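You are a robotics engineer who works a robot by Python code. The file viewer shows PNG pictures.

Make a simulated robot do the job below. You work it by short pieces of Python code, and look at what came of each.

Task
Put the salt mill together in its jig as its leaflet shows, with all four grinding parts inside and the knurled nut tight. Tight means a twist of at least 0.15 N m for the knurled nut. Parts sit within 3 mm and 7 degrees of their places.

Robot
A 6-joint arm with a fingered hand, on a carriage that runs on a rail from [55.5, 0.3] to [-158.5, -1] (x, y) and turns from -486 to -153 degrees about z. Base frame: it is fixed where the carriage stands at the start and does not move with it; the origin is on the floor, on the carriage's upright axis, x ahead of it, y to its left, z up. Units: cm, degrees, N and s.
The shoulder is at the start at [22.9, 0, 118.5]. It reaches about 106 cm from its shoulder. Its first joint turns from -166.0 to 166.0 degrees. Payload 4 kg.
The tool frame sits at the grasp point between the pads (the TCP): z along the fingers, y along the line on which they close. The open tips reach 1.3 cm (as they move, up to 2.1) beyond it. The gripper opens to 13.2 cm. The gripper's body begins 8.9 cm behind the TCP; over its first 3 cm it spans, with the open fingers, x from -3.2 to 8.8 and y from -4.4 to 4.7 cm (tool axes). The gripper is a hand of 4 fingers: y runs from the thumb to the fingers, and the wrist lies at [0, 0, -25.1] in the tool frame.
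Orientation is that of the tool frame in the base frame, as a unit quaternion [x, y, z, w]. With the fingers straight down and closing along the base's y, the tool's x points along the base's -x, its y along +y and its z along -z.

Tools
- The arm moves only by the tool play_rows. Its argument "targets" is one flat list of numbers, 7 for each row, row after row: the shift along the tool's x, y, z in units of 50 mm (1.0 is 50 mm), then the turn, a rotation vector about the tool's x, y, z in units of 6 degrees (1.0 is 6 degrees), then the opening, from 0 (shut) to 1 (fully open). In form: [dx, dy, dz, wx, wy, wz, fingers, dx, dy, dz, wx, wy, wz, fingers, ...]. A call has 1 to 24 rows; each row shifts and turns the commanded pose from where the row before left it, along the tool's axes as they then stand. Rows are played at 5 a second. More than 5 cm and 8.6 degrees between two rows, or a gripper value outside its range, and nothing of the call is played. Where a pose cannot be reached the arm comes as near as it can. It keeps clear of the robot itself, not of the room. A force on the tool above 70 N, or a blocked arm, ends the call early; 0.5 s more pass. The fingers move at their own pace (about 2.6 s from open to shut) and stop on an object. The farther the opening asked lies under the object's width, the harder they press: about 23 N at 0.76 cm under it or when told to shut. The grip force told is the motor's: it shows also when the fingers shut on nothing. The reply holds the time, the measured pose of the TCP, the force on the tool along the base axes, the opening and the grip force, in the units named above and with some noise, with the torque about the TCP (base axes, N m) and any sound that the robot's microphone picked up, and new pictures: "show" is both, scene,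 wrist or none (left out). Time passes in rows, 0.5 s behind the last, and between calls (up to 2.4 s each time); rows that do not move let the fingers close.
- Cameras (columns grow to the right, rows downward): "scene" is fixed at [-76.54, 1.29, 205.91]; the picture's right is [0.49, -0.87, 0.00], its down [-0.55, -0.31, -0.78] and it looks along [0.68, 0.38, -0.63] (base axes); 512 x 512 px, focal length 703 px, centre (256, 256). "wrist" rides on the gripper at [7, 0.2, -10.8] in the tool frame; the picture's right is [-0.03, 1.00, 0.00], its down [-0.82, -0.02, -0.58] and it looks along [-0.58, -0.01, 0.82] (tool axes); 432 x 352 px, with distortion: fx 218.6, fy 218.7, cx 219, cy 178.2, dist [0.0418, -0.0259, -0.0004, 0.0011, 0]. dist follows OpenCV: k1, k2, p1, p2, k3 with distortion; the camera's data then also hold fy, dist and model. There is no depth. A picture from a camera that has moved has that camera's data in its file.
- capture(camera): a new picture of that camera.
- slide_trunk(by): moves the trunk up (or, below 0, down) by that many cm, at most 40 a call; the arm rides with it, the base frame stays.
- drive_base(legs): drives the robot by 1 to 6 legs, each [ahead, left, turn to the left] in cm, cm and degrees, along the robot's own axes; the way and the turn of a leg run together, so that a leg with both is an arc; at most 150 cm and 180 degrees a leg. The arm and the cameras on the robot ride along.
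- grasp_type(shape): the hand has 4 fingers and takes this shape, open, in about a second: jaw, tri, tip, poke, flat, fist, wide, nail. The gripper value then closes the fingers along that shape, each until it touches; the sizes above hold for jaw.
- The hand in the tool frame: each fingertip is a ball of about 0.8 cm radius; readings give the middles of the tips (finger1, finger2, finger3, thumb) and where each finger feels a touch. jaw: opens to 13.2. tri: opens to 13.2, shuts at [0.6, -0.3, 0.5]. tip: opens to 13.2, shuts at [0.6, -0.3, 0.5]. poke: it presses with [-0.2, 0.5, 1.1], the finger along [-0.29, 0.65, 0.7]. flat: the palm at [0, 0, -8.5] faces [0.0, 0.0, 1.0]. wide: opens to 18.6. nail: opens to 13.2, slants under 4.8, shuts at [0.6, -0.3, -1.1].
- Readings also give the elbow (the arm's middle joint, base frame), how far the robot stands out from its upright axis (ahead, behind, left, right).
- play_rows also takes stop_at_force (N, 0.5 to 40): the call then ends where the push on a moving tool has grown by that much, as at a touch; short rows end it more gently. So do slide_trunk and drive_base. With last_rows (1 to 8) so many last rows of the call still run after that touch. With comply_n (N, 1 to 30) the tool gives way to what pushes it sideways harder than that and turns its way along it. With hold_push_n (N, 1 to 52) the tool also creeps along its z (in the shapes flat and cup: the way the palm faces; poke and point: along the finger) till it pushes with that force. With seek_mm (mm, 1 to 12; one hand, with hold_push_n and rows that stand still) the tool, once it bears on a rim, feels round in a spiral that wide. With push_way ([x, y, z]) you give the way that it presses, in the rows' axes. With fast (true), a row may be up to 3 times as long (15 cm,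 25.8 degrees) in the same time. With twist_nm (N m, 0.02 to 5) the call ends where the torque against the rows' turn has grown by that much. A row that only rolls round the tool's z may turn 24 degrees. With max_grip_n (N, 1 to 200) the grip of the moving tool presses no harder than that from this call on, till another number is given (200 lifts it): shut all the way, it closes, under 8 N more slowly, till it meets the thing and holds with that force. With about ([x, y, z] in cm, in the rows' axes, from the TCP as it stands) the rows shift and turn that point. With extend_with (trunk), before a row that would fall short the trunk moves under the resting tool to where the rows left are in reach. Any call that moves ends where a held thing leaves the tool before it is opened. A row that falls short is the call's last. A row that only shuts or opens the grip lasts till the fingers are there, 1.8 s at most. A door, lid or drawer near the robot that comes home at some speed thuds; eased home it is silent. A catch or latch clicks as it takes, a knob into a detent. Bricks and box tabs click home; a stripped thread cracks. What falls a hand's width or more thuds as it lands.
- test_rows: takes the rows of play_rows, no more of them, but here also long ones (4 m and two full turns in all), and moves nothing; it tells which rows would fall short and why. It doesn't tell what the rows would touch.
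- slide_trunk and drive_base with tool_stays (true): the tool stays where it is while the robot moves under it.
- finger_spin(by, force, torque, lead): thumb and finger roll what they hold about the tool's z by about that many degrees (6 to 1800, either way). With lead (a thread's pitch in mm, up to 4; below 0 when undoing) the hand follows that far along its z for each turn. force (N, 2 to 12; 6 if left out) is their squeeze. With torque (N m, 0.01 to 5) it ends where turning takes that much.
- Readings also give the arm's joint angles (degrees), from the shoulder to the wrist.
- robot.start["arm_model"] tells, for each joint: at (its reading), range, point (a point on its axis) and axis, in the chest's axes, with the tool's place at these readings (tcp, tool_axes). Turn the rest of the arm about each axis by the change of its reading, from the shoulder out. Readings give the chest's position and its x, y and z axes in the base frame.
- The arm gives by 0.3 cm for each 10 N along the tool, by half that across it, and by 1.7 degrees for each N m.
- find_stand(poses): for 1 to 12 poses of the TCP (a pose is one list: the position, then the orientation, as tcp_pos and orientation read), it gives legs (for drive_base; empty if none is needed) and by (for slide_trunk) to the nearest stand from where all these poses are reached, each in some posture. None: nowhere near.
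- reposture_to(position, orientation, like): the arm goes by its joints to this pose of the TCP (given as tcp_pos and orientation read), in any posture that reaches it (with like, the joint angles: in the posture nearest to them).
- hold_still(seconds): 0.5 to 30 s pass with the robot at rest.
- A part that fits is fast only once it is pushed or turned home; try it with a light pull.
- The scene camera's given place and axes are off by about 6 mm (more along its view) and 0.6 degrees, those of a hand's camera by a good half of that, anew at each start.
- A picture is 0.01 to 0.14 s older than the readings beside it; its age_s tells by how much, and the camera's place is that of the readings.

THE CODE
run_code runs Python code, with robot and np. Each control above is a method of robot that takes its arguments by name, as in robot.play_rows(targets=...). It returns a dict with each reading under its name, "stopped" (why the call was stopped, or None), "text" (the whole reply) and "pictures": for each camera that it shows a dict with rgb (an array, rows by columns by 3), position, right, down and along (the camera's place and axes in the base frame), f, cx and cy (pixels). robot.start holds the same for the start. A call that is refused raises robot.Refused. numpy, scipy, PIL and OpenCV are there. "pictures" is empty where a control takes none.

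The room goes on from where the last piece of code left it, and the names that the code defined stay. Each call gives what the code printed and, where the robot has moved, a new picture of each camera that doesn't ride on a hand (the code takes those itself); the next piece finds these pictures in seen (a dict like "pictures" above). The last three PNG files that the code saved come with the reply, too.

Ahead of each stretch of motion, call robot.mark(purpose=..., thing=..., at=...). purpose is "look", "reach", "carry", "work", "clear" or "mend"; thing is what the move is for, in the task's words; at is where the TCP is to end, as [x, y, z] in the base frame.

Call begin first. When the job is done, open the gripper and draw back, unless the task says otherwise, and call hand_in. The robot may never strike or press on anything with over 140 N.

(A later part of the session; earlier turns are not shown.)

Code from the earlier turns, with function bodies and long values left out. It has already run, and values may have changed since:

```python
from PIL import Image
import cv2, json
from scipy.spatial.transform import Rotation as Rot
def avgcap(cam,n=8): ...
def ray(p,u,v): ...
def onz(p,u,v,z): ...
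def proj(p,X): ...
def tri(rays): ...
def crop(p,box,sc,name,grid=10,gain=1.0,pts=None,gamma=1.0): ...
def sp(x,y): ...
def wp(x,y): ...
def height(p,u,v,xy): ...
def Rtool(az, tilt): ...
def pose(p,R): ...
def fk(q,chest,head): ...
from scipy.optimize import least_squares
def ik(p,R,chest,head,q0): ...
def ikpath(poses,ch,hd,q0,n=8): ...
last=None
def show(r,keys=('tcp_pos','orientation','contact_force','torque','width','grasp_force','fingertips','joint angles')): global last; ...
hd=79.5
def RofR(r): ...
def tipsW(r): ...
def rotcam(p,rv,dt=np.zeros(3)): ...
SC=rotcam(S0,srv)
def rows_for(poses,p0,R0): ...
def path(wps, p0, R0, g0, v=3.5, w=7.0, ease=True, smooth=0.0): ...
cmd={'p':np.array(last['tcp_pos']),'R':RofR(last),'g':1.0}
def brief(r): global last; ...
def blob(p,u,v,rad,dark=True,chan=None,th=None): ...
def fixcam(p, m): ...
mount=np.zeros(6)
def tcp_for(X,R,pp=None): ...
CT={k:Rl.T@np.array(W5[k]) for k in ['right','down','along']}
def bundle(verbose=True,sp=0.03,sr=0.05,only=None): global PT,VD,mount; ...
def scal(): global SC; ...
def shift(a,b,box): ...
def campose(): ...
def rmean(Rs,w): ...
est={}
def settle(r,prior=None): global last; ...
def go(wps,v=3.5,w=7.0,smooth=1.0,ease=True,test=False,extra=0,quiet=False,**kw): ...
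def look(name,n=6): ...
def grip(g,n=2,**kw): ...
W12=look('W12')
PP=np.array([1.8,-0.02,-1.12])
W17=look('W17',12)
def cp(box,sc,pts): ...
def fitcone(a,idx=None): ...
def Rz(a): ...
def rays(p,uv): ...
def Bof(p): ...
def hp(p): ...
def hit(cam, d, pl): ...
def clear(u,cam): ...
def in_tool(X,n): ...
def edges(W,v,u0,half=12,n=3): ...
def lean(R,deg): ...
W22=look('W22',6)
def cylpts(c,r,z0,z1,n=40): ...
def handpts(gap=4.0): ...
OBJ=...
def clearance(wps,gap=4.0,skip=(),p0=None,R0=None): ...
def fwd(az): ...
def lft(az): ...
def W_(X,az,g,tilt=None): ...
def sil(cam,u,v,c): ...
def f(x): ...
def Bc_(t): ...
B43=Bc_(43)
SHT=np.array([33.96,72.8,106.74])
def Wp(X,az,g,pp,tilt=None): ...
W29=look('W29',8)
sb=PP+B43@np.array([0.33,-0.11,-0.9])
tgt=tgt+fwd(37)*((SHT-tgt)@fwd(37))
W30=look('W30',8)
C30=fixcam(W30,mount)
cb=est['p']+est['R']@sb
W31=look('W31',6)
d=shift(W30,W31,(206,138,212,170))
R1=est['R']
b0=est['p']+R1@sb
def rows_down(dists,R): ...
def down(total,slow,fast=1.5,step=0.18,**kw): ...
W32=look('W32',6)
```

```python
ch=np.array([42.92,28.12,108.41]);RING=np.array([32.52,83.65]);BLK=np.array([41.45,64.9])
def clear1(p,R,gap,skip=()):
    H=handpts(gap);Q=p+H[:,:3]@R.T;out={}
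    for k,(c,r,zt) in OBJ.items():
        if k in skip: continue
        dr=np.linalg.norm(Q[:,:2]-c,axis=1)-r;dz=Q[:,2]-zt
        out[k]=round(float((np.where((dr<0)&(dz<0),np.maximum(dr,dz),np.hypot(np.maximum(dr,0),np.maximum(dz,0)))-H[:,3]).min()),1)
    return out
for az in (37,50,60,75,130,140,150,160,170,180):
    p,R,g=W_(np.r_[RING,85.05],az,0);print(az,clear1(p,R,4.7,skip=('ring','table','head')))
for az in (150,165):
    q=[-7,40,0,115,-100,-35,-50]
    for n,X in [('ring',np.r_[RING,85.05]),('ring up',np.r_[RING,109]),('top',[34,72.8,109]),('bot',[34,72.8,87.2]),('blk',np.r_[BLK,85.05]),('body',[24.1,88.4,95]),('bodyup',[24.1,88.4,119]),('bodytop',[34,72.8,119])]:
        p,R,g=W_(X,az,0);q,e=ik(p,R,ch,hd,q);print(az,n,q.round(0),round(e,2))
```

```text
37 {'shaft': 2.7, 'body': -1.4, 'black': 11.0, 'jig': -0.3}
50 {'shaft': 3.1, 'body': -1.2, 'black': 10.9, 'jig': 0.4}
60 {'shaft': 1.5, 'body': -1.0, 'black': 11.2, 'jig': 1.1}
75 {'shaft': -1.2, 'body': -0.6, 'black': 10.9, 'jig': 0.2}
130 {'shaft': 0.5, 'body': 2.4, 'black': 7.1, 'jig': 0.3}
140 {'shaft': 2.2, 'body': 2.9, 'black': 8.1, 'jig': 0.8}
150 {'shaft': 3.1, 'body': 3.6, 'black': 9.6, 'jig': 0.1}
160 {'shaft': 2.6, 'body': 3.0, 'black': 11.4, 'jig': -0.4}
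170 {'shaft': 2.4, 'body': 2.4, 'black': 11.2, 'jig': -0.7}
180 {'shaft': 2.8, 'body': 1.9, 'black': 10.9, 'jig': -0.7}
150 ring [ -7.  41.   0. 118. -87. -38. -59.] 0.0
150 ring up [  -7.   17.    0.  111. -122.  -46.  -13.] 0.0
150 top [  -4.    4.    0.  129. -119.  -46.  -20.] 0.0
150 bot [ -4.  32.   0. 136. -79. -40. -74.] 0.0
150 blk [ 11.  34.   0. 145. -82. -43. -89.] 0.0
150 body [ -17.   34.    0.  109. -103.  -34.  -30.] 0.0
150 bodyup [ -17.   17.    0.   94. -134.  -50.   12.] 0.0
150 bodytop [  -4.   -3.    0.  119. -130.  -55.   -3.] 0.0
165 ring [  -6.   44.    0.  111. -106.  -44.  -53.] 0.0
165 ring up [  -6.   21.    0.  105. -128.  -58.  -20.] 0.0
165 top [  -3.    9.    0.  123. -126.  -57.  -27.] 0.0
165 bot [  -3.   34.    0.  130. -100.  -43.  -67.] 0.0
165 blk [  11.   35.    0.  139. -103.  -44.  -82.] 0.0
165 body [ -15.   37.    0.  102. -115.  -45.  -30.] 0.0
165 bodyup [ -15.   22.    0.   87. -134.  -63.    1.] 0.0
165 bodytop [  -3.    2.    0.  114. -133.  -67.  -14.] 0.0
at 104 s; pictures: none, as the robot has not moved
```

```python
ct=fixcam(CT,mount)
def onx(u,v,x):
    o,d=ray(ct,u,v);return o+d*(x-o[0])/d[0]
crop(W12,(0,120,432,300),3,'a.png',grid=10,gain=1.5)
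print('gap3.9 DIP',onx(115,150,2.8),onx(327,146.5,2.8),'far',onx(136.3,210,-.8),onx(309.5,208,-.8))
print('gap1.9 DIP',onx(136,150.5,2.8),onx(305,145,2.8),'PIP',onx(385,181,2.8),'far PIP (shut)',onx(120,244.5,-.8))
C22=fixcam(W22,mount)
for n,u,v,su,sv in [('base +x-y',85,113.5,249.7,294.3),('base -x+y',406,43,184.7,312)]:
    print(n,tri([ray(C22,u,v),ray(SC,su,sv)]))
for z in (85.05,85.15): print(z,onz(C22,85,113.5,z),onz(C22,406,43,z))
print('plate',[onz(C22,u,v,86.23) for u,v in [(199,38),(142,112),(301,86)]])
print('wall',[onz(C22,u,v,85.9) for u,v in [(153,30),(183,43),(119,96),(144,103),(238,9),(315,68)]])
```

```text
gap3.9 DIP [ 2.8   -4.684 -2.099] [ 2.8    4.59  -2.159] far [-0.8   -4.607 -2.107] [-0.8    4.611 -2.138]
gap1.9 DIP [ 2.8   -3.731 -2.178] [ 2.8    3.717 -1.967] PIP [ 2.8    5.466 -4.742] far PIP (shut) [-0.8   -4.626 -4.355]
base +x-y (array([40.729, 67.412, 85.112]), [np.float64(0.02707444447462043), np.float64(0.027074444474620853)])
base -x+y (array([27.093, 78.273, 85.006]), [np.float64(0.0021074588355922967), np.float64(0.002107458835615676)])
85.05 [40.811 67.4   85.05 ] [27.083 78.199 85.05 ]
85.15 [40.609 67.384 85.15 ] [27.063 78.04  85.15 ]
plate [array([30.915, 69.756, 86.23 ]), array([36.707, 69.68 , 86.23 ]), array([30.551, 75.227, 86.23 ])]
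wall [array([31.788, 68.471, 85.9  ]), array([31.702, 69.565, 85.9  ]), array([36.351, 68.425, 85.9  ]), array([36.316, 69.655, 85.9  ]), array([29.595, 70.396, 85.9  ]), array([29.709, 75.073, 85.9  ])]
at 104 s; pictures: a.png
```

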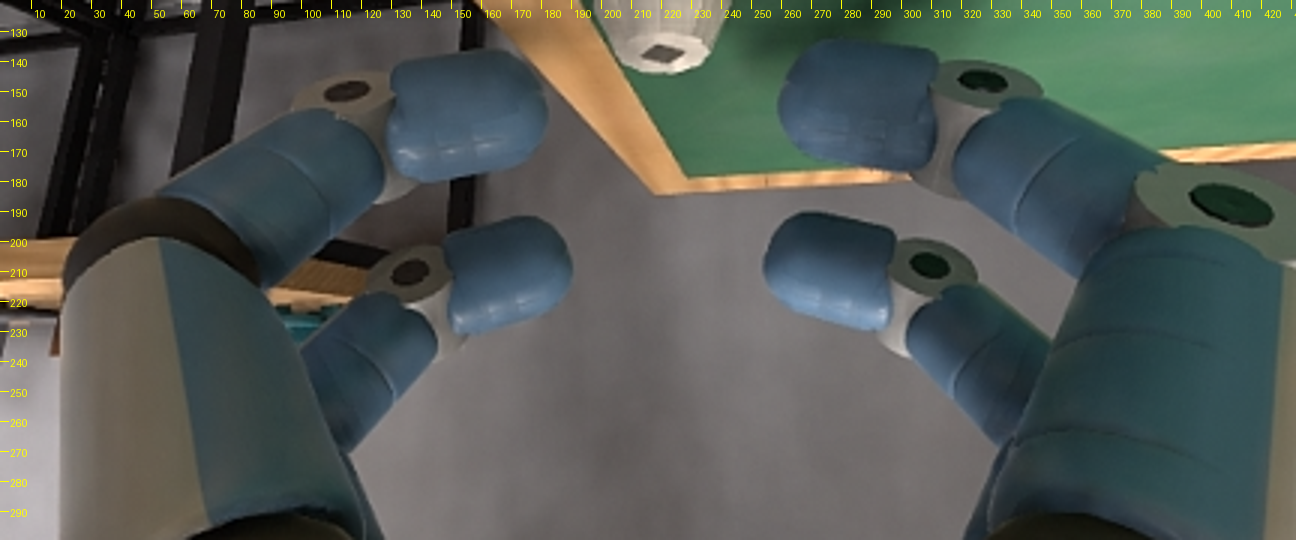

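```python
def handpts(gap=4.0):
    P=[]
    for x in (1.8,-1.8):
        for s in (1,-1):
            k=np.array([[x,s*(gap/2+.8),-1.1],[x,s*(gap/2+2.7),-2.1],[x,s*(gap/4+5.0),-5.0],[x,s*3.3,-9.5]])
            for i in range(3):
                for t in np.linspace(0,1,5): P.append(np.r_[k[i]+(k[i+1]-k[i])*t,1.05])
    for x in np.linspace(-2.5,2.5,4):
        for y in np.linspace(-3.6,3.6,5):
            for z in (-9.6,-12,-15): P.append([x,y,z,1.0])
    for x in (4,6,7.4):
        for y in (-.3,.7):
            for z in (-10.5,-12): P.append([x,y,z,1.2])
    for z in (-18,-22,-25): P.append([0,0,z,5])
    return np.array(P)
OBJ['jig']=([33.97,72.8],4.0,86.3)
def ikq(wp,q): return ik(wp[0],wp[1],ch,hd,q)[0]
def jwps(qa,qb,n,g,lift=0):
    out=[]
    for s in np.linspace(0,1,n+1)[1:]:
        p,R,_=fk(qa+(qb-qa)*s,ch,hd);out.append((p,R,g))
    return out
pn=est['p']+est['R']@PP
wA=W_(np.r_[pn[:2],111.5]-1.5*fwd(37),37,0.36)
wB=W_(np.r_[RING,110]-1.0*fwd(140),140,0.36)
qA=ikq(wA,[-41,9,0,122,-53,57,27]);qB=ikq(wB,[-7,17,0,111,-122,-46,-13]);print(qA,qB)
mid=jwps(qA,qB,16,0.36)
for p,R,g in mid[::2]: print(p+R@PP,np.degrees(np.arccos(-R[2,2])).round(0))
wC=W_(np.r_[RING,89.0]-0.8*fwd(140),140,0.36)
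w1=[(est['p']+[0,0,2],est['R'],0.36),wA]
clearance(w1+mid+[wC],gap=4.7)
ps=path(w1+mid+[wC],est['p'],est['R'],0.36,v=3.5,w=7,smooth=0.8);rows=rows_for(ps,est['p'],est['R']);print(len(rows))
ps2=path(w1+mid,est['p'],est['R'],0.36,v=4.5,w=8,ease=False,smooth=0);rows2=rows_for(ps2,est['p'],est['R']);print(len(rows2))
print(robot.test_rows(targets=sum(rows2[:24],[]))['text'])
```

```text
[-43.709   6.749   0.    120.829 -50.951  61.204  25.519] [  -8.096   12.67     0.     115.527 -120.447  -38.808   -6.501]
[ 32.359  74.63  111.677] 44.0
[ 32.097  79.868 112.28 ] 47.0
[ 31.648  83.953 112.942] 50.0
[ 31.14   86.753 113.375] 52.0
[ 30.756  88.205 113.378] 52.0
[ 30.707  88.304 112.87 ] 51.0
[ 31.199  87.091 111.903] 49.0
[ 32.393  84.65  110.65 ] 45.0
{'shaft': 1.6, 'body': 3.7, 'head': 10.6, 'ring': 2.3, 'black': 5.5, 'jig': 2.4, 'table': 3.7, 'leaf': 8.5}
30
19
every row is in reach
fingertips at the last pose, as now bent (base frame): [[32.7, 82.2, 110.0], [30.9, 84.1, 112.5], [31.7, 85.1, 112.5], [34.2, 84.0, 110.0]]
at 104 s; pictures: scene
```

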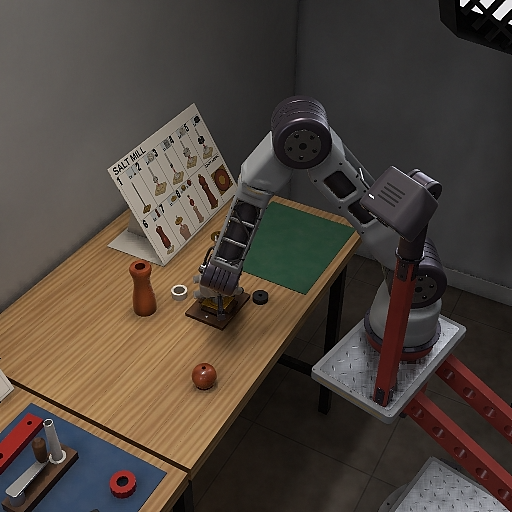

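```python
robot.mark(purpose='clear',thing='spring',at=list(wA[0]))
r=robot.play_rows(targets=[0,0,0,0,0,0,0.27]);cmd['g']=0.27;settle(r,(est['p'],est['R']));print(r['width'],r['fingertips'])
W33=look('W33',4);crop(W33,(150,60,290,200),7,'a.png',grid=10,gain=1.3)
if r['width']>3:
    robot.mark(purpose='reach',thing='grinding ring',at=list(W_(np.r_[RING,85.05],140,0)[0]))
    r=go(w1+mid,v=3.8,w=7.5,smooth=0.8)
```

```text
3.51 [[1.8, 2.55, -1.1], [-1.89, 2.45, -1.1], [-1.75, -2.61, -1.09], [2.0, -2.64, -1.08]]
time: 110.5
tcp_pos: [31.73, 84.45, 110.64]
orientation: [0.872, -0.321, -0.347, -0.129]
contact_force: [0.4, -0.1, -0.5]
torque: [-0.01, -0.01, 0.03]
width: 4.81
grasp_force: 0.0
fingertips: [[1.78, 3.09, -1.1], [-1.87, 3.24, -1.14], [-1.78, -3.06, -1.11], [1.89, -3.09, -1.1]]
joint angles: [-7.8, 12.4, 0.0, 116.0, -119.6, -38.5, -7.2]
joints allow a turn about the tool's z of: [180.0, -160.0]
chest position: [42.93, 28.12, 108.41]
rows 22 | stopped None | est-target [0.046 0.016 0.054] rot [ 0.133  0.078 -0.183] | pinch at [ 33.328  83.019 110.049]
at 111 s; pictures: scene, a.png
```

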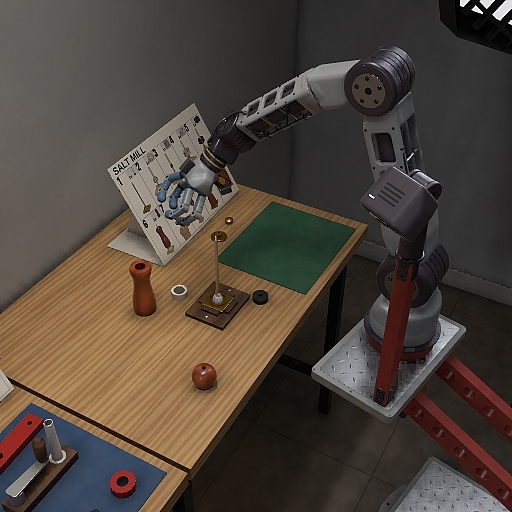

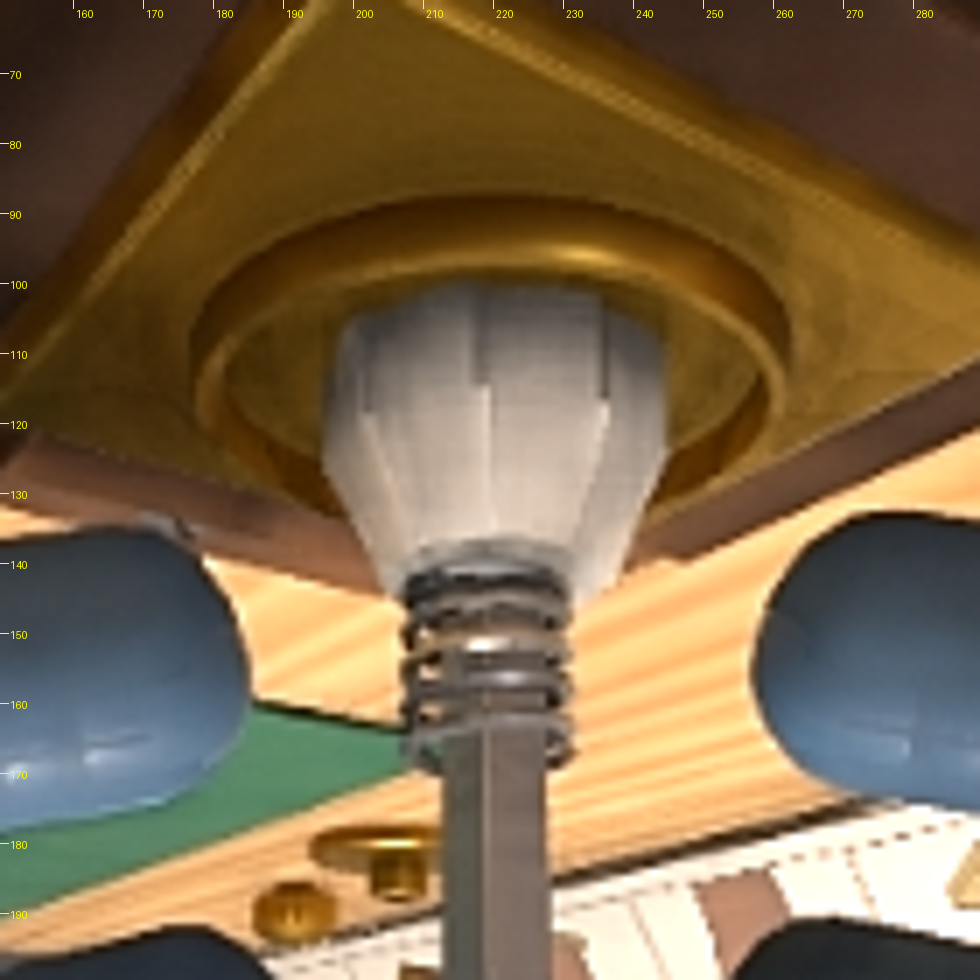

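```python
r=go([wC],v=3.0,extra=1)
W34=look('W34',8);C34=fixcam(W34,mount)
crop(W34,(0,0,432,352),3,'a.png',grid=20,gain=1.1,pts=proj(C34,cylpts(RING,2.0,84.03,85.83)))
o=Image.new('RGB',(1500,1000))
o.paste(crop(W22,(190,225,310,315),6,None,grid=0).rotate(180),(0,0))
o.paste(crop(W31,(190,100,330,200),5,None,grid=0).rotate(180),(750,0))
o.paste(crop(W29,(190,150,330,240),5,None,grid=0).rotate(180),(0,545))
o.paste(crop(W17,(200,40,340,130),5,None,grid=0).rotate(180),(750,545))
o.save('b.png')
```

```text
time: 112.7
tcp_pos: [31.65, 84.43, 89.44]
orientation: [0.874, -0.319, -0.345, -0.125]
contact_force: [-1.0, 0.2, 1.4]
torque: [0.0, -0.06, 0.03]
width: 4.81
grasp_force: 0.1
fingertips: [[1.78, 3.09, -1.1], [-1.87, 3.24, -1.14], [-1.78, -3.06, -1.11], [1.89, -3.09, -1.1]]
joint angles: [-8.0, 34.6, 0.0, 123.2, -78.4, -33.5, -57.1]
joints allow a turn about the tool's z of: [230.0, -110.0]
chest position: [42.93, 28.11, 108.42]
rows 10 | stopped None | est-target [0.062 0.005 0.006] rot [ 0.002  0.049 -0.038] | pinch at [33.194 83.14  89.005]
at 113 s; pictures: scene, a.png, b.png
```

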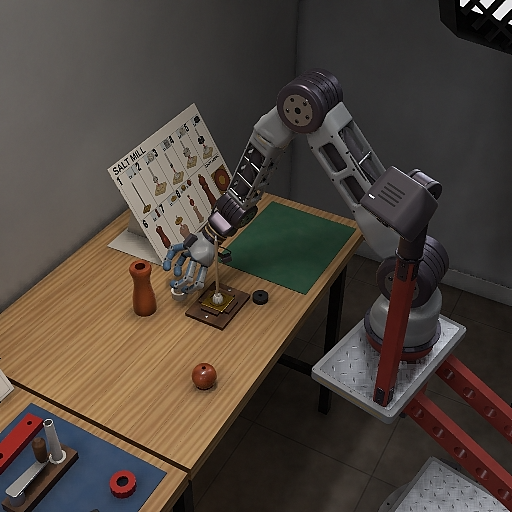

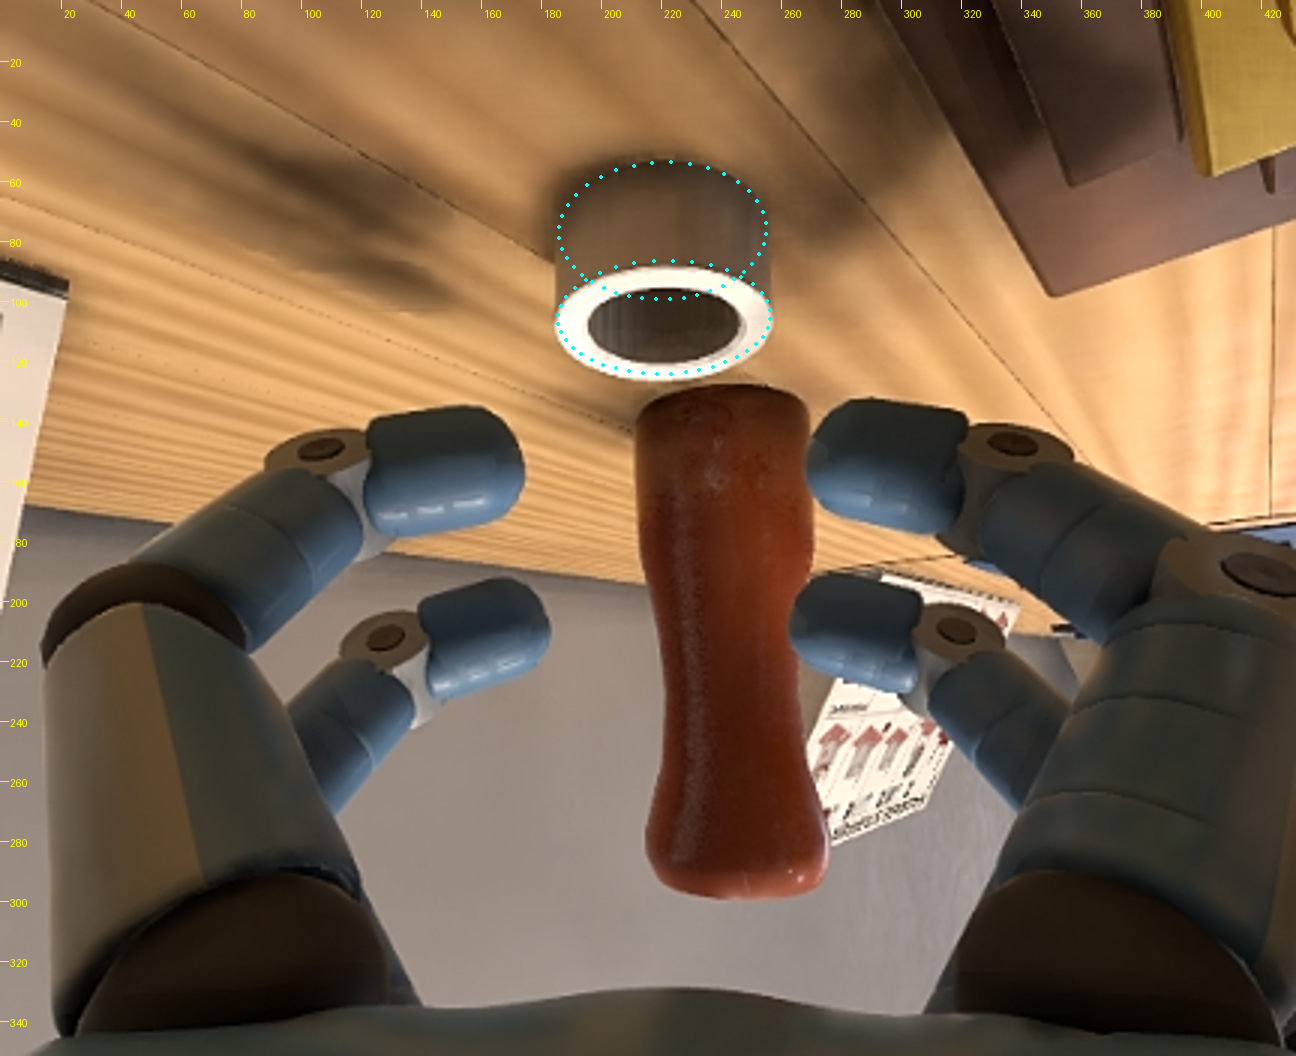

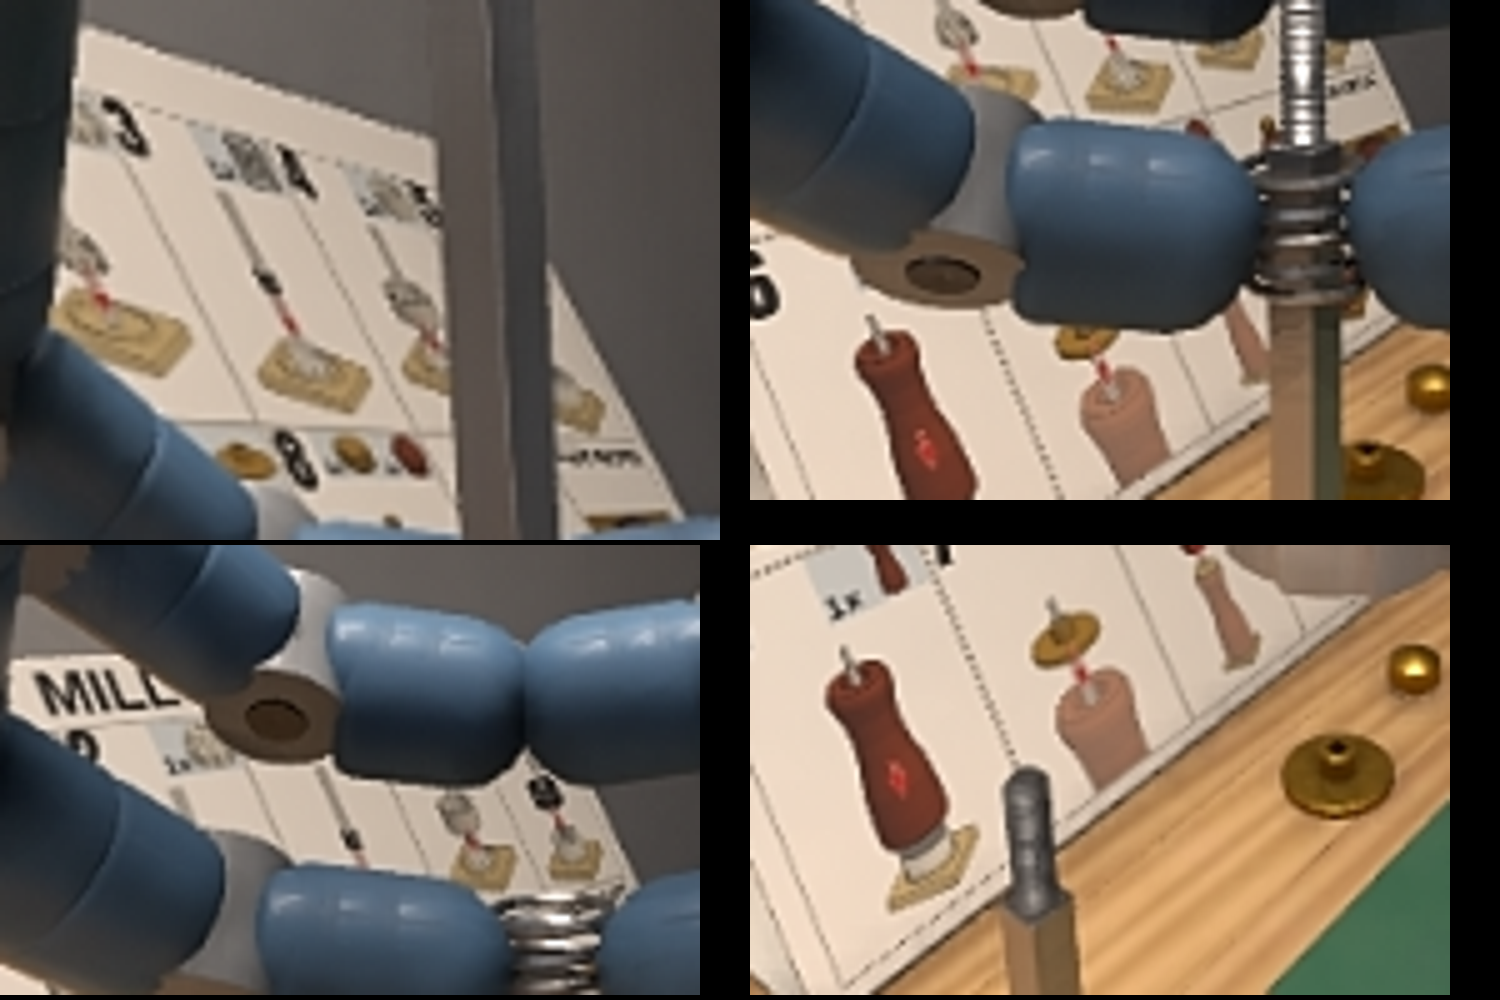

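```python
def contour(W,box,th,seed,dark=False,chan=None,outer=True):
    g=W['rgb'].mean(2) if chan is None else chan;k=6
    c=cv2.resize(g[box[1]:box[3],box[0]:box[2]].astype(np.float32),None,fx=k,fy=k,interpolation=cv2.INTER_CUBIC)
    m=(c<th) if dark else (c>th)
    n,l=cv2.connectedComponents(m.astype(np.uint8));m=l==l[int((seed[1]-box[1]+.5)*k),int((seed[0]-box[0]+.5)*k)]
    cs,_=cv2.findContours(m.astype(np.uint8),cv2.RETR_EXTERNAL,cv2.CHAIN_APPROX_NONE)
    return (max(cs,key=len)[::4,0,:]+.5)/k-.5+np.array(box[:2])
def circfit(items,x0,fixz=None):
    D=[(cam['position'],rays(cam,C)@Bof(cam).T) for cam,C in items]
    def f(x):
        z=x[2] if fixz is None else fixz
        return np.concatenate([np.linalg.norm((o+d*((z-o[2])/d[:,2:]))[:,:2]-x[:2],axis=1)-x[3] for o,d in D])
    s=least_squares(f,x0,loss='soft_l1',f_scale=0.03);return s.x,np.sqrt(np.mean(s.fun**2))
bl=lambda W:W['rgb'][...,2]
c34=contour(W34,(180,82,262,132),185,(221,92),chan=bl(W34));c22=contour(W22,(305,112,380,150),190,(345,121.5),chan=bl(W22))
i34=contour(W34,(180,82,262,132),160,(221,108),dark=True,chan=bl(W34))
print(circfit([(C34,c34),(C22,c22)],[32.5,83.6,85.8,2]))
print(circfit([(C34,c34)],[32.5,83.6,85.8,2],85.85),circfit([(C34,i34)],[32.5,83.6,85.8,1.4],85.85),circfit([(C22,c22)],[32.5,83.6,85.8,2],85.85))
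crop(W34,(175,45,270,135),10,'a.png',grid=10,pts=c34[::3])
crop(W34,(195,120,295,305),6,'b.png',grid=10,gain=1.4)
```

```text
(array([32.45 , 83.716, 85.894,  2.015]), np.float64(0.0740471823408669))
(array([32.371, 83.803, 85.827,  2.022]), np.float64(0.04121218073768643)) (array([32.413, 83.705, 85.787,  1.453]), np.float64(0.04403629097173529)) (array([32.603, 83.729, 85.802,  2.048]), np.float64(0.027876299863018535))
at 113 s; pictures: a.png, b.png
```

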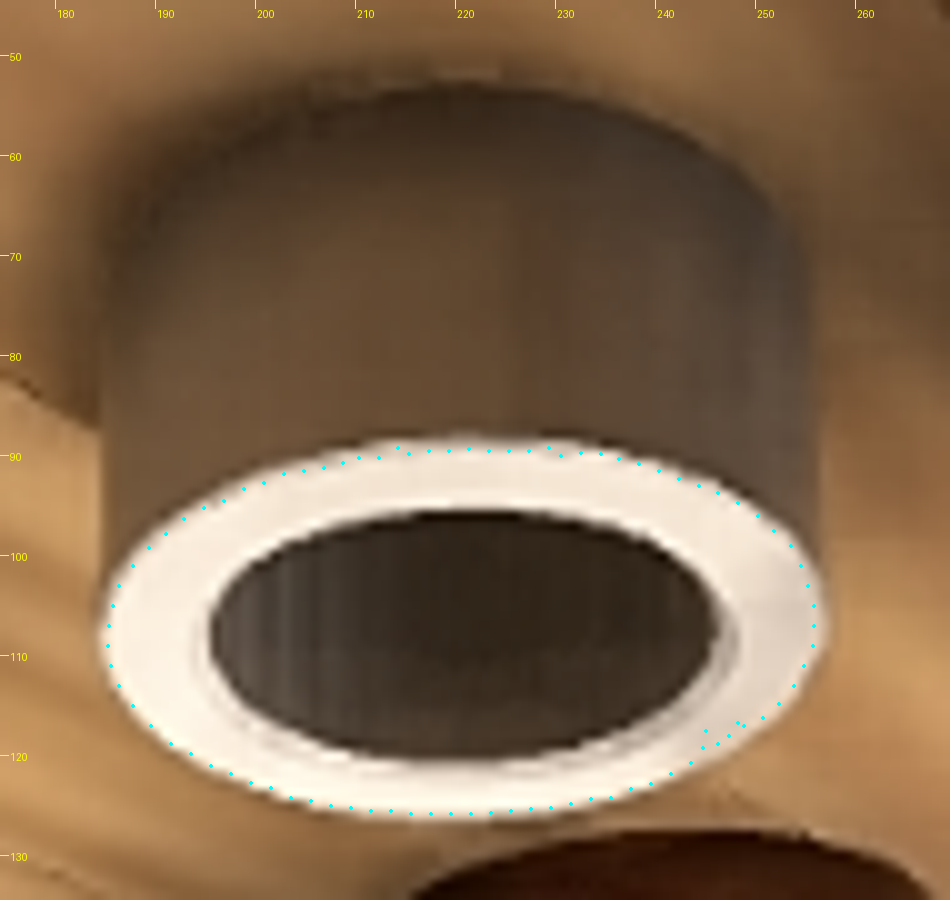

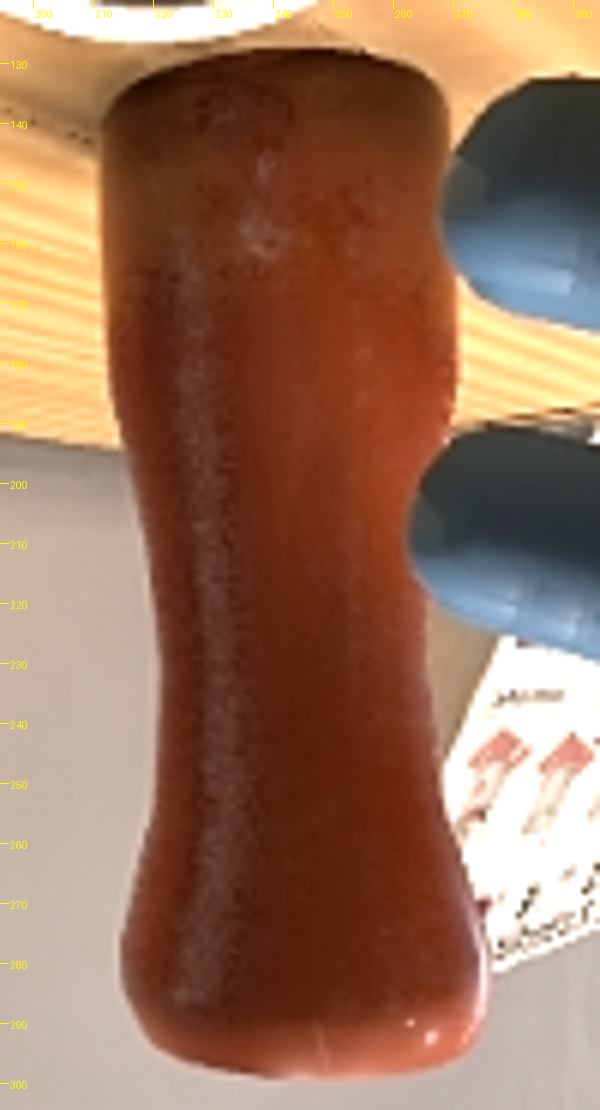

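```python
RING=np.array([32.49,83.68])
Xs=np.r_[RING,0]-0.1*fwd(140)
r=go([W_(Xs+[0,0,87.3],140,0.365),W_(Xs+[0,0,85.48],140,0.365)],v=0.7,smooth=.3,stop_at_force=4)
W35=look('W35',4)
if not r['stopped']:
    r=grip(0.0,n=5,max_grip_n=12)
    W36=look('W36',4)
    o=Image.new('RGB',(1440,720))
    for i,W in enumerate((W35,W36)): o.paste(crop(W,(160,100,280,220),6,None,grid=10,gain=1.2,pts=proj(fixcam(W,mount),cylpts(RING,2.04,84.03,85.95))),(720*i,0))
    o.save('a.png')
```

```text
time: 114.7
tcp_pos: [30.87, 84.9, 85.83]
orientation: [0.874, -0.319, -0.345, -0.125]
contact_force: [-0.5, 0.2, 0.0]
torque: [-0.01, -0.01, 0.0]
width: 4.88
grasp_force: 0.1
fingertips: [[1.77, 3.18, -1.1], [-1.87, 3.24, -1.14], [-1.78, -3.06, -1.11], [1.98, -3.18, -1.09]]
joint angles: [-8.9, 39.5, 0.0, 122.0, -72.2, -34.2, -63.6]
joints allow a turn about the tool's z of: [230.0, -110.0]
chest position: [42.93, 28.12, 108.41]
rows 7 | stopped None | est-target [-0.02   0.009 -0.06 ] rot [-0.031  0.051 -0.036] | pinch at [32.546 83.624 85.419]
time: 116.6
tcp_pos: [30.89, 84.91, 85.87]
orientation: [0.874, -0.319, -0.345, -0.125]
contact_force: [0.1, -0.6, 0.5]
mean force: [-0.11, -0.22, -0.03]
torque: [0.01, 0.0, -0.01]
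width: 3.25
grasp_force: 1.8
fingertips: [[1.77, 2.71, -1.08], [-1.85, 0.76, -1.06], [-1.8, -0.77, -1.08], [1.9, -3.01, -1.03]]
joint angles: [-8.9, 39.5, 0.0, 122.0, -72.2, -34.2, -63.6]
joints allow a turn about the tool's z of: [230.0, -110.0]
chest position: [42.93, 28.12, 108.41]
at 117 s; pictures: scene, a.png
```

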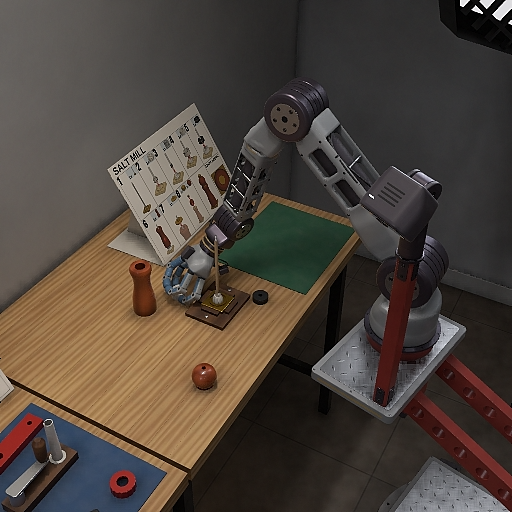

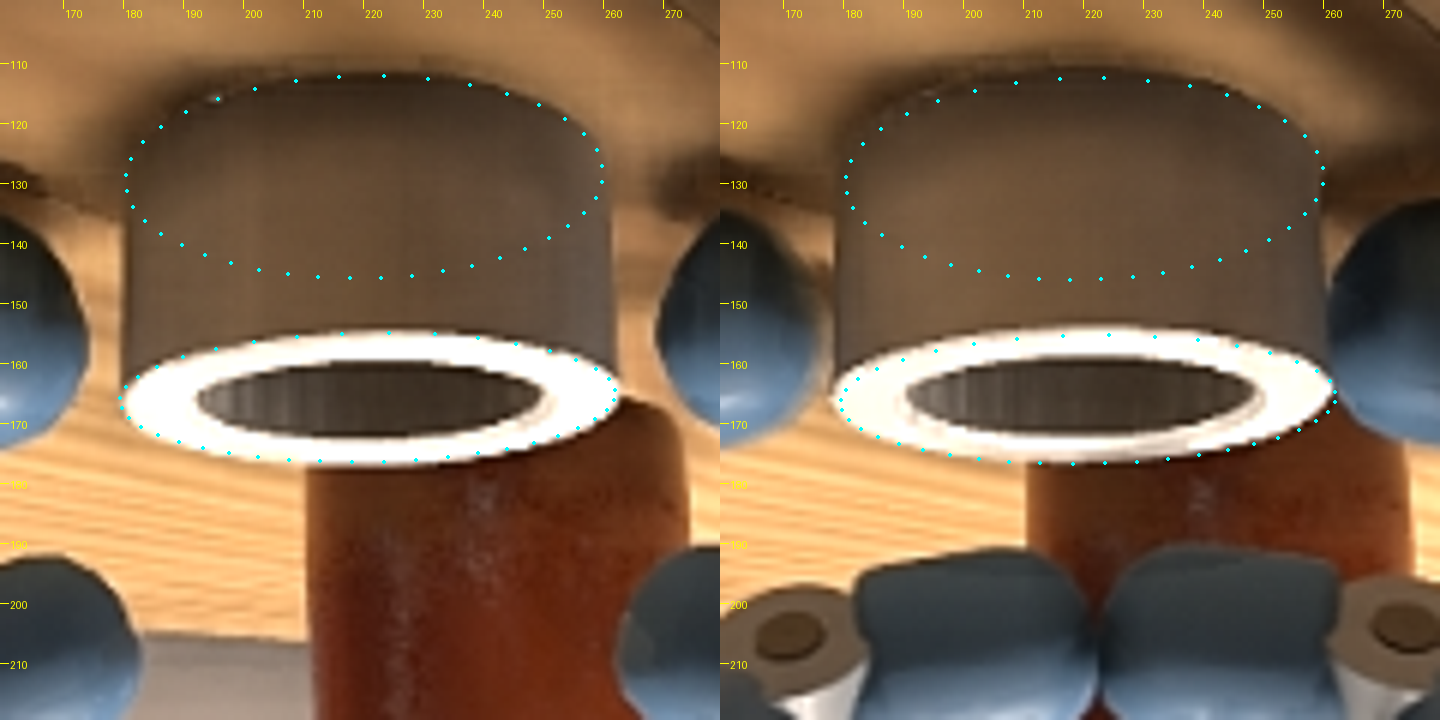

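```python
r=grip(0.0,n=3)
W37=look('W37',4)
robot.mark(purpose='carry',thing='grinding ring',at=list(W_([33.97,72.8,87.65],140,0)[0]))
if last['grasp_force']>6:
    r=go([(est['p']+[0,0,1.5],est['R'],0)],v=0.6)
    W38=look('W38',6)
    o=Image.new('RGB',(1440,720))
    for i,W in enumerate((W37,W38)): o.paste(crop(W,(160,100,280,220),6,None,grid=10,gain=1.2),(720*i,0))
    o.save('a.png')
```

```text
time: 117.7
tcp_pos: [30.89, 84.92, 85.86]
orientation: [0.874, -0.319, -0.345, -0.125]
contact_force: [0.7, 0.0, 0.4]
mean force: [-0.27, 0.3, -0.19]
torque: [0.03, 0.02, -0.01]
width: 3.06
grasp_force: 11.4
fingertips: [[1.81, 2.19, -1.2], [-1.76, 0.56, -1.28], [-1.83, -0.6, -1.22], [1.84, -2.86, -0.96]]
touch: [[1.9, 1.73, -1.19], -, -, [1.92, -2.43, -1.05]]
joint angles: [-8.9, 39.5, 0.0, 122.0, -72.2, -34.2, -63.6]
joints allow a turn about the tool's z of: [230.0, -110.0]
chest position: [42.93, 28.12, 108.41]
time: 119.1
tcp_pos: [30.9, 85.09, 87.34]
orientation: [0.874, -0.319, -0.345, -0.125]
contact_force: [0.1, -0.2, 0.0]
torque: [0.03, -0.01, -0.01]
width: 3.06
grasp_force: 11.8
fingertips: [[1.81, 2.19, -1.2], [-1.76, 0.56, -1.28], [-1.83, -0.6, -1.22], [1.84, -2.86, -0.96]]
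touch: [[1.87, 1.78, -1.19], -, -, [1.95, -2.45, -1.01]]
joint angles: [-8.9, 37.5, 0.0, 122.1, -74.8, -33.6, -60.5]
joints allow a turn about the tool's z of: [230.0, -110.0]
chest position: [42.93, 28.12, 108.41]
rows 5 | stopped None | est-target [-0.015  0.041  0.024] rot [ 0.018  0.012 -0.013] | pinch at [32.522 83.682 86.906]
at 119 s; pictures: scene, a.png
```

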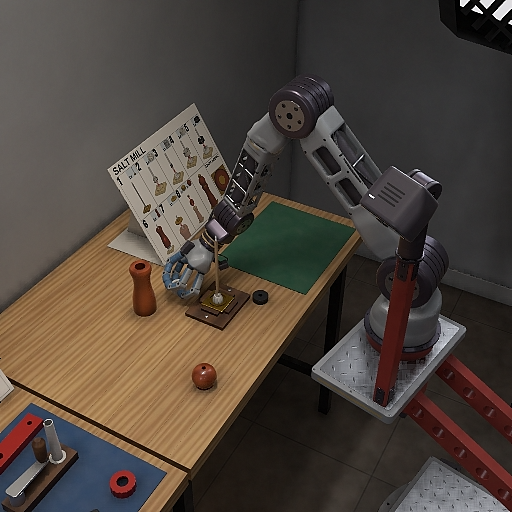

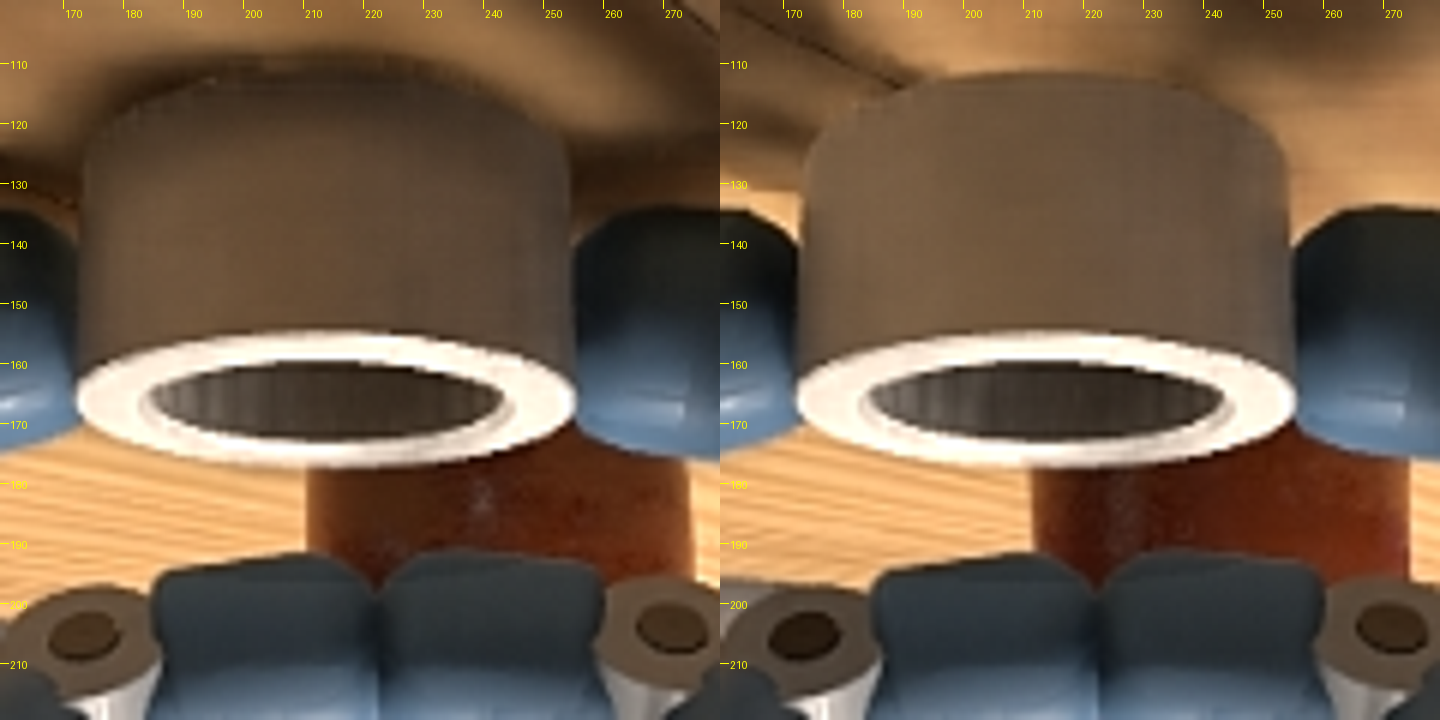

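```python
def circpose(C,r,c0,n0):
    ct=fixcam(CT,mount);D=rays(ct,C)@Bof(ct).T;o=ct['position'];n0=np.array(n0)
    e1=np.cross([0,1,0],n0);e1/=np.linalg.norm(e1);e2=np.cross(n0,e1)
    a=np.linspace(0,2*np.pi,720)
    from scipy.spatial import cKDTree
    def f(x):
        Rr=Rot.from_rotvec(x[3]*e1+x[4]*e2).as_matrix()
        P=proj(ct,x[:3]+r*(np.outer(np.cos(a),Rr@e1)+np.outer(np.sin(a),Rr@e2)))
        d,i=cKDTree(P[:-1]).query(C);T=P[i+1]-P[i];T/=np.linalg.norm(T,axis=1)[:,None]
        return np.cross(T,C-P[i])
    s=least_squares(f,np.r_[c0,0,0],loss='soft_l1',f_scale=0.3,diff_step=None,x_scale=[1,1,1,.2,.2])
    n=Rot.from_rotvec(s.x[3]*e1+s.x[4]*e2).as_matrix()@n0
    return s.x[:3],n,np.sqrt(np.mean(s.fun**2))
import warnings;warnings.filterwarnings('ignore')
res={}
for nme,W,uc in [('35',W35,221),('37',W37,214),('38',W38,214)]:
    C=contour(W,(165,148,270,182),165,(uc,157),chan=bl(W))
    c,n,e=circpose(C,2.04,PP+B43@[0.1,0,0.5],B43[:,2]);res[nme]=(c,n)
    print(nme,'top rel PP',B43.T@(c-PP),'normal',B43.T@n,e)
print('35 by world',B43.T@(W35['R'].T@(np.r_[RING,85.95]-W35['tcp'])-PP))
```

```text
35 top rel PP [0.097 0.028 0.544] normal [0.003 0.006 1.   ] 0.18268779878675717
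37 top rel PP [-0.04  -0.343  0.566] normal [ 0.04  -0.008  0.999] 2.007949224530168
38 top rel PP [-0.071 -0.341  0.568] normal [ 0.043 -0.006  0.999] 2.032985345054802
35 by world [ 0.079 -0.007  0.531]
at 119 s; pictures: none, as the robot has not moved
```

```python
wh=lambda W:np.minimum(W['rgb'][...,0],W['rgb'][...,2])
for nme,W,uc in [('35',W35,221),('37',W37,214),('38',W38,214)]:
    C=contour(W,(165,148,270,182),165,(uc,157),chan=wh(W))
    c,n,e=circpose(C,2.04,PP+B43@[0.1,0,0.5],B43[:,2]);res[nme]=(c,n)
    print(nme,'top rel PP',B43.T@(c-PP),'normal',B43.T@n,e)
c,n=res['38'];rb=c-1.92*n
def upright(n,az):
    # hand orientation at heading az that makes tool-frame direction n vertical
    f=np.cross([0,1,0],n);f/=np.linalg.norm(f);l=np.cross(n,f)
    return Rz(az)@np.stack([f,l,n],0)
Rr_=upright(n,140);print(np.degrees(np.arccos(-Rr_[2,2])))
Wr=lambda X:(tcp_for(X,Rr_,rb),Rr_,0)
b0=est['p']+est['R']@rb
wps=[Wr(np.r_[b0[:2],104]),Wr(np.r_[b0[:2]+[0.2,-2],109.3]),Wr(SHT+[-0.2,2,2.6]),Wr(SHT+[0,0,1.0])]
clearance(wps,gap=3.5,skip=('ring',))
if e<0.5:
    r=go(wps,v=2.8,smooth=0.8,extra=1)
    W39=look('W39',6);C39=fixcam(W39,mount);cb=est['p']+est['R']@rb
    crop(W39,(150,40,290,200),6,'a.png',grid=10,pts=proj(C39,np.r_[cylpts(cb,2.04,cb[2],cb[2]+1.92),[SHT,SHT-[0,0,1.68],SHT-[0,0,5]]]))
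```

```text
35 top rel PP [0.097 0.028 0.544] normal [0.003 0.006 1.   ] 0.18268779878675717
37 top rel PP [-0.039 -0.342  0.565] normal [ 0.04  -0.008  0.999] 2.007835518229505
38 top rel PP [-0.066 -0.342  0.566] normal [ 0.043 -0.005  0.999] 2.0355803046661074
45.43839913401319
{'shaft': 1.8, 'body': 2.8, 'head': 21.3, 'black': 9.7, 'jig': 3.3, 'table': 2.6, 'leaf': 8.1}
at 119 s; pictures: none, as the robot has not moved
```

```python
C=contour(W38,(165,148,270,182),165,(214,157),chan=wh(W38))
crop(W38,(160,140,280,190),10,'a.png',pts=C)
print(wh(W38)[150:182,214].round())
```

```text
[ 50.  50.  50.  50.  43. 111. 166. 194. 193. 214.  46.  18.  36.  34.
  34.  34.  33.  34.  36.  36.  38.  36.  26.  66. 205. 205. 170. 116.
  30.  20.  21.  22.]
at 119 s; pictures: a.png
```

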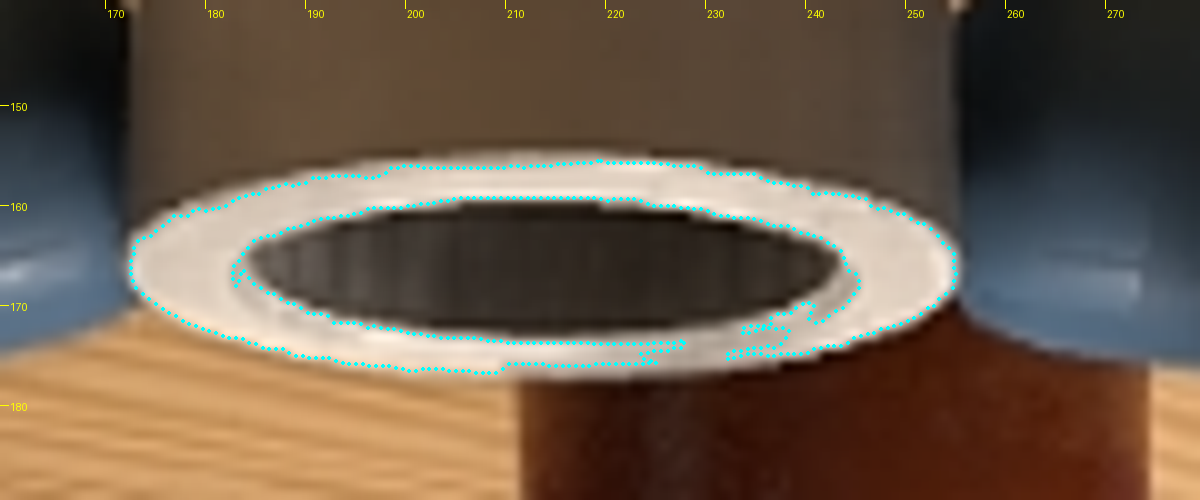

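```python
for nme,W,uc in [('37',W37,214),('38',W38,214)]:
    C=contour(W,(165,148,270,182),128,(uc,157),chan=wh(W))
    c,n,e=circpose(C,2.04,PP+B43@[0.1,0,0.5],B43[:,2]);res[nme]=(c,n)
    print(nme,'top rel PP',B43.T@(c-PP),'normal',B43.T@n,e)
c,n=res['38'];rb=c-1.92*n
Rr_=upright(n,140);print(np.degrees(np.arccos(-Rr_[2,2])))
b0=est['p']+est['R']@rb
wps=[Wr(np.r_[b0[:2],104]),Wr(np.r_[b0[:2]+[0.2,-2],109.3]),Wr(SHT+[-0.2,2,2.6]),Wr(SHT+[0,0,1.0])]
clearance(wps,gap=3.5,skip=('ring',))
if e<0.5:
    r=go(wps,v=2.8,smooth=0.8,extra=1)
    W39=look('W39',6);C39=fixcam(W39,mount);cb=est['p']+est['R']@rb
    crop(W39,(150,40,290,200),6,'a.png',grid=10,pts=proj(C39,np.r_[cylpts(cb,2.04,cb[2],cb[2]+1.92),[SHT,SHT-[0,0,1.68],SHT-[0,0,5]]]))
```

```text
37 top rel PP [-0.07  -0.343  0.593] normal [-0.002 -0.008  1.   ] 0.19389611802267237
38 top rel PP [-0.084 -0.344  0.599] normal [-0.004 -0.006  1.   ] 0.20987325316133157
42.796721584559464
{'shaft': 1.8, 'body': 2.8, 'head': 21.3, 'black': 9.7, 'jig': 3.4, 'table': 2.6, 'leaf': 8.1}
time: 122.5
tcp_pos: [32.13, 73.91, 109.36]
orientation: [0.876, -0.317, -0.341, -0.128]
contact_force: [0.4, -0.8, 0.1]
torque: [0.05, 0.01, -0.02]
width: 3.06
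grasp_force: 11.7
fingertips: [[1.81, 2.19, -1.2], [-1.76, 0.56, -1.28], [-1.83, -0.6, -1.22], [1.84, -2.86, -0.96]]
touch: [[1.84, 1.69, -1.2], -, -, [1.89, -2.39, -0.97]]
joint angles: [-6.8, 0.8, 0.0, 132.3, -115.5, -37.0, -14.3]
joints allow a turn about the tool's z of: [180.0, -150.0]
chest position: [42.93, 28.12, 108.41]
rows 15 | stopped None | est-target [ 0.006  0.    -0.018] rot [-0.005 -0.047  0.023] | pinch at [ 33.685  72.593 109.042]
at 122 s; pictures: scene, a.png
```

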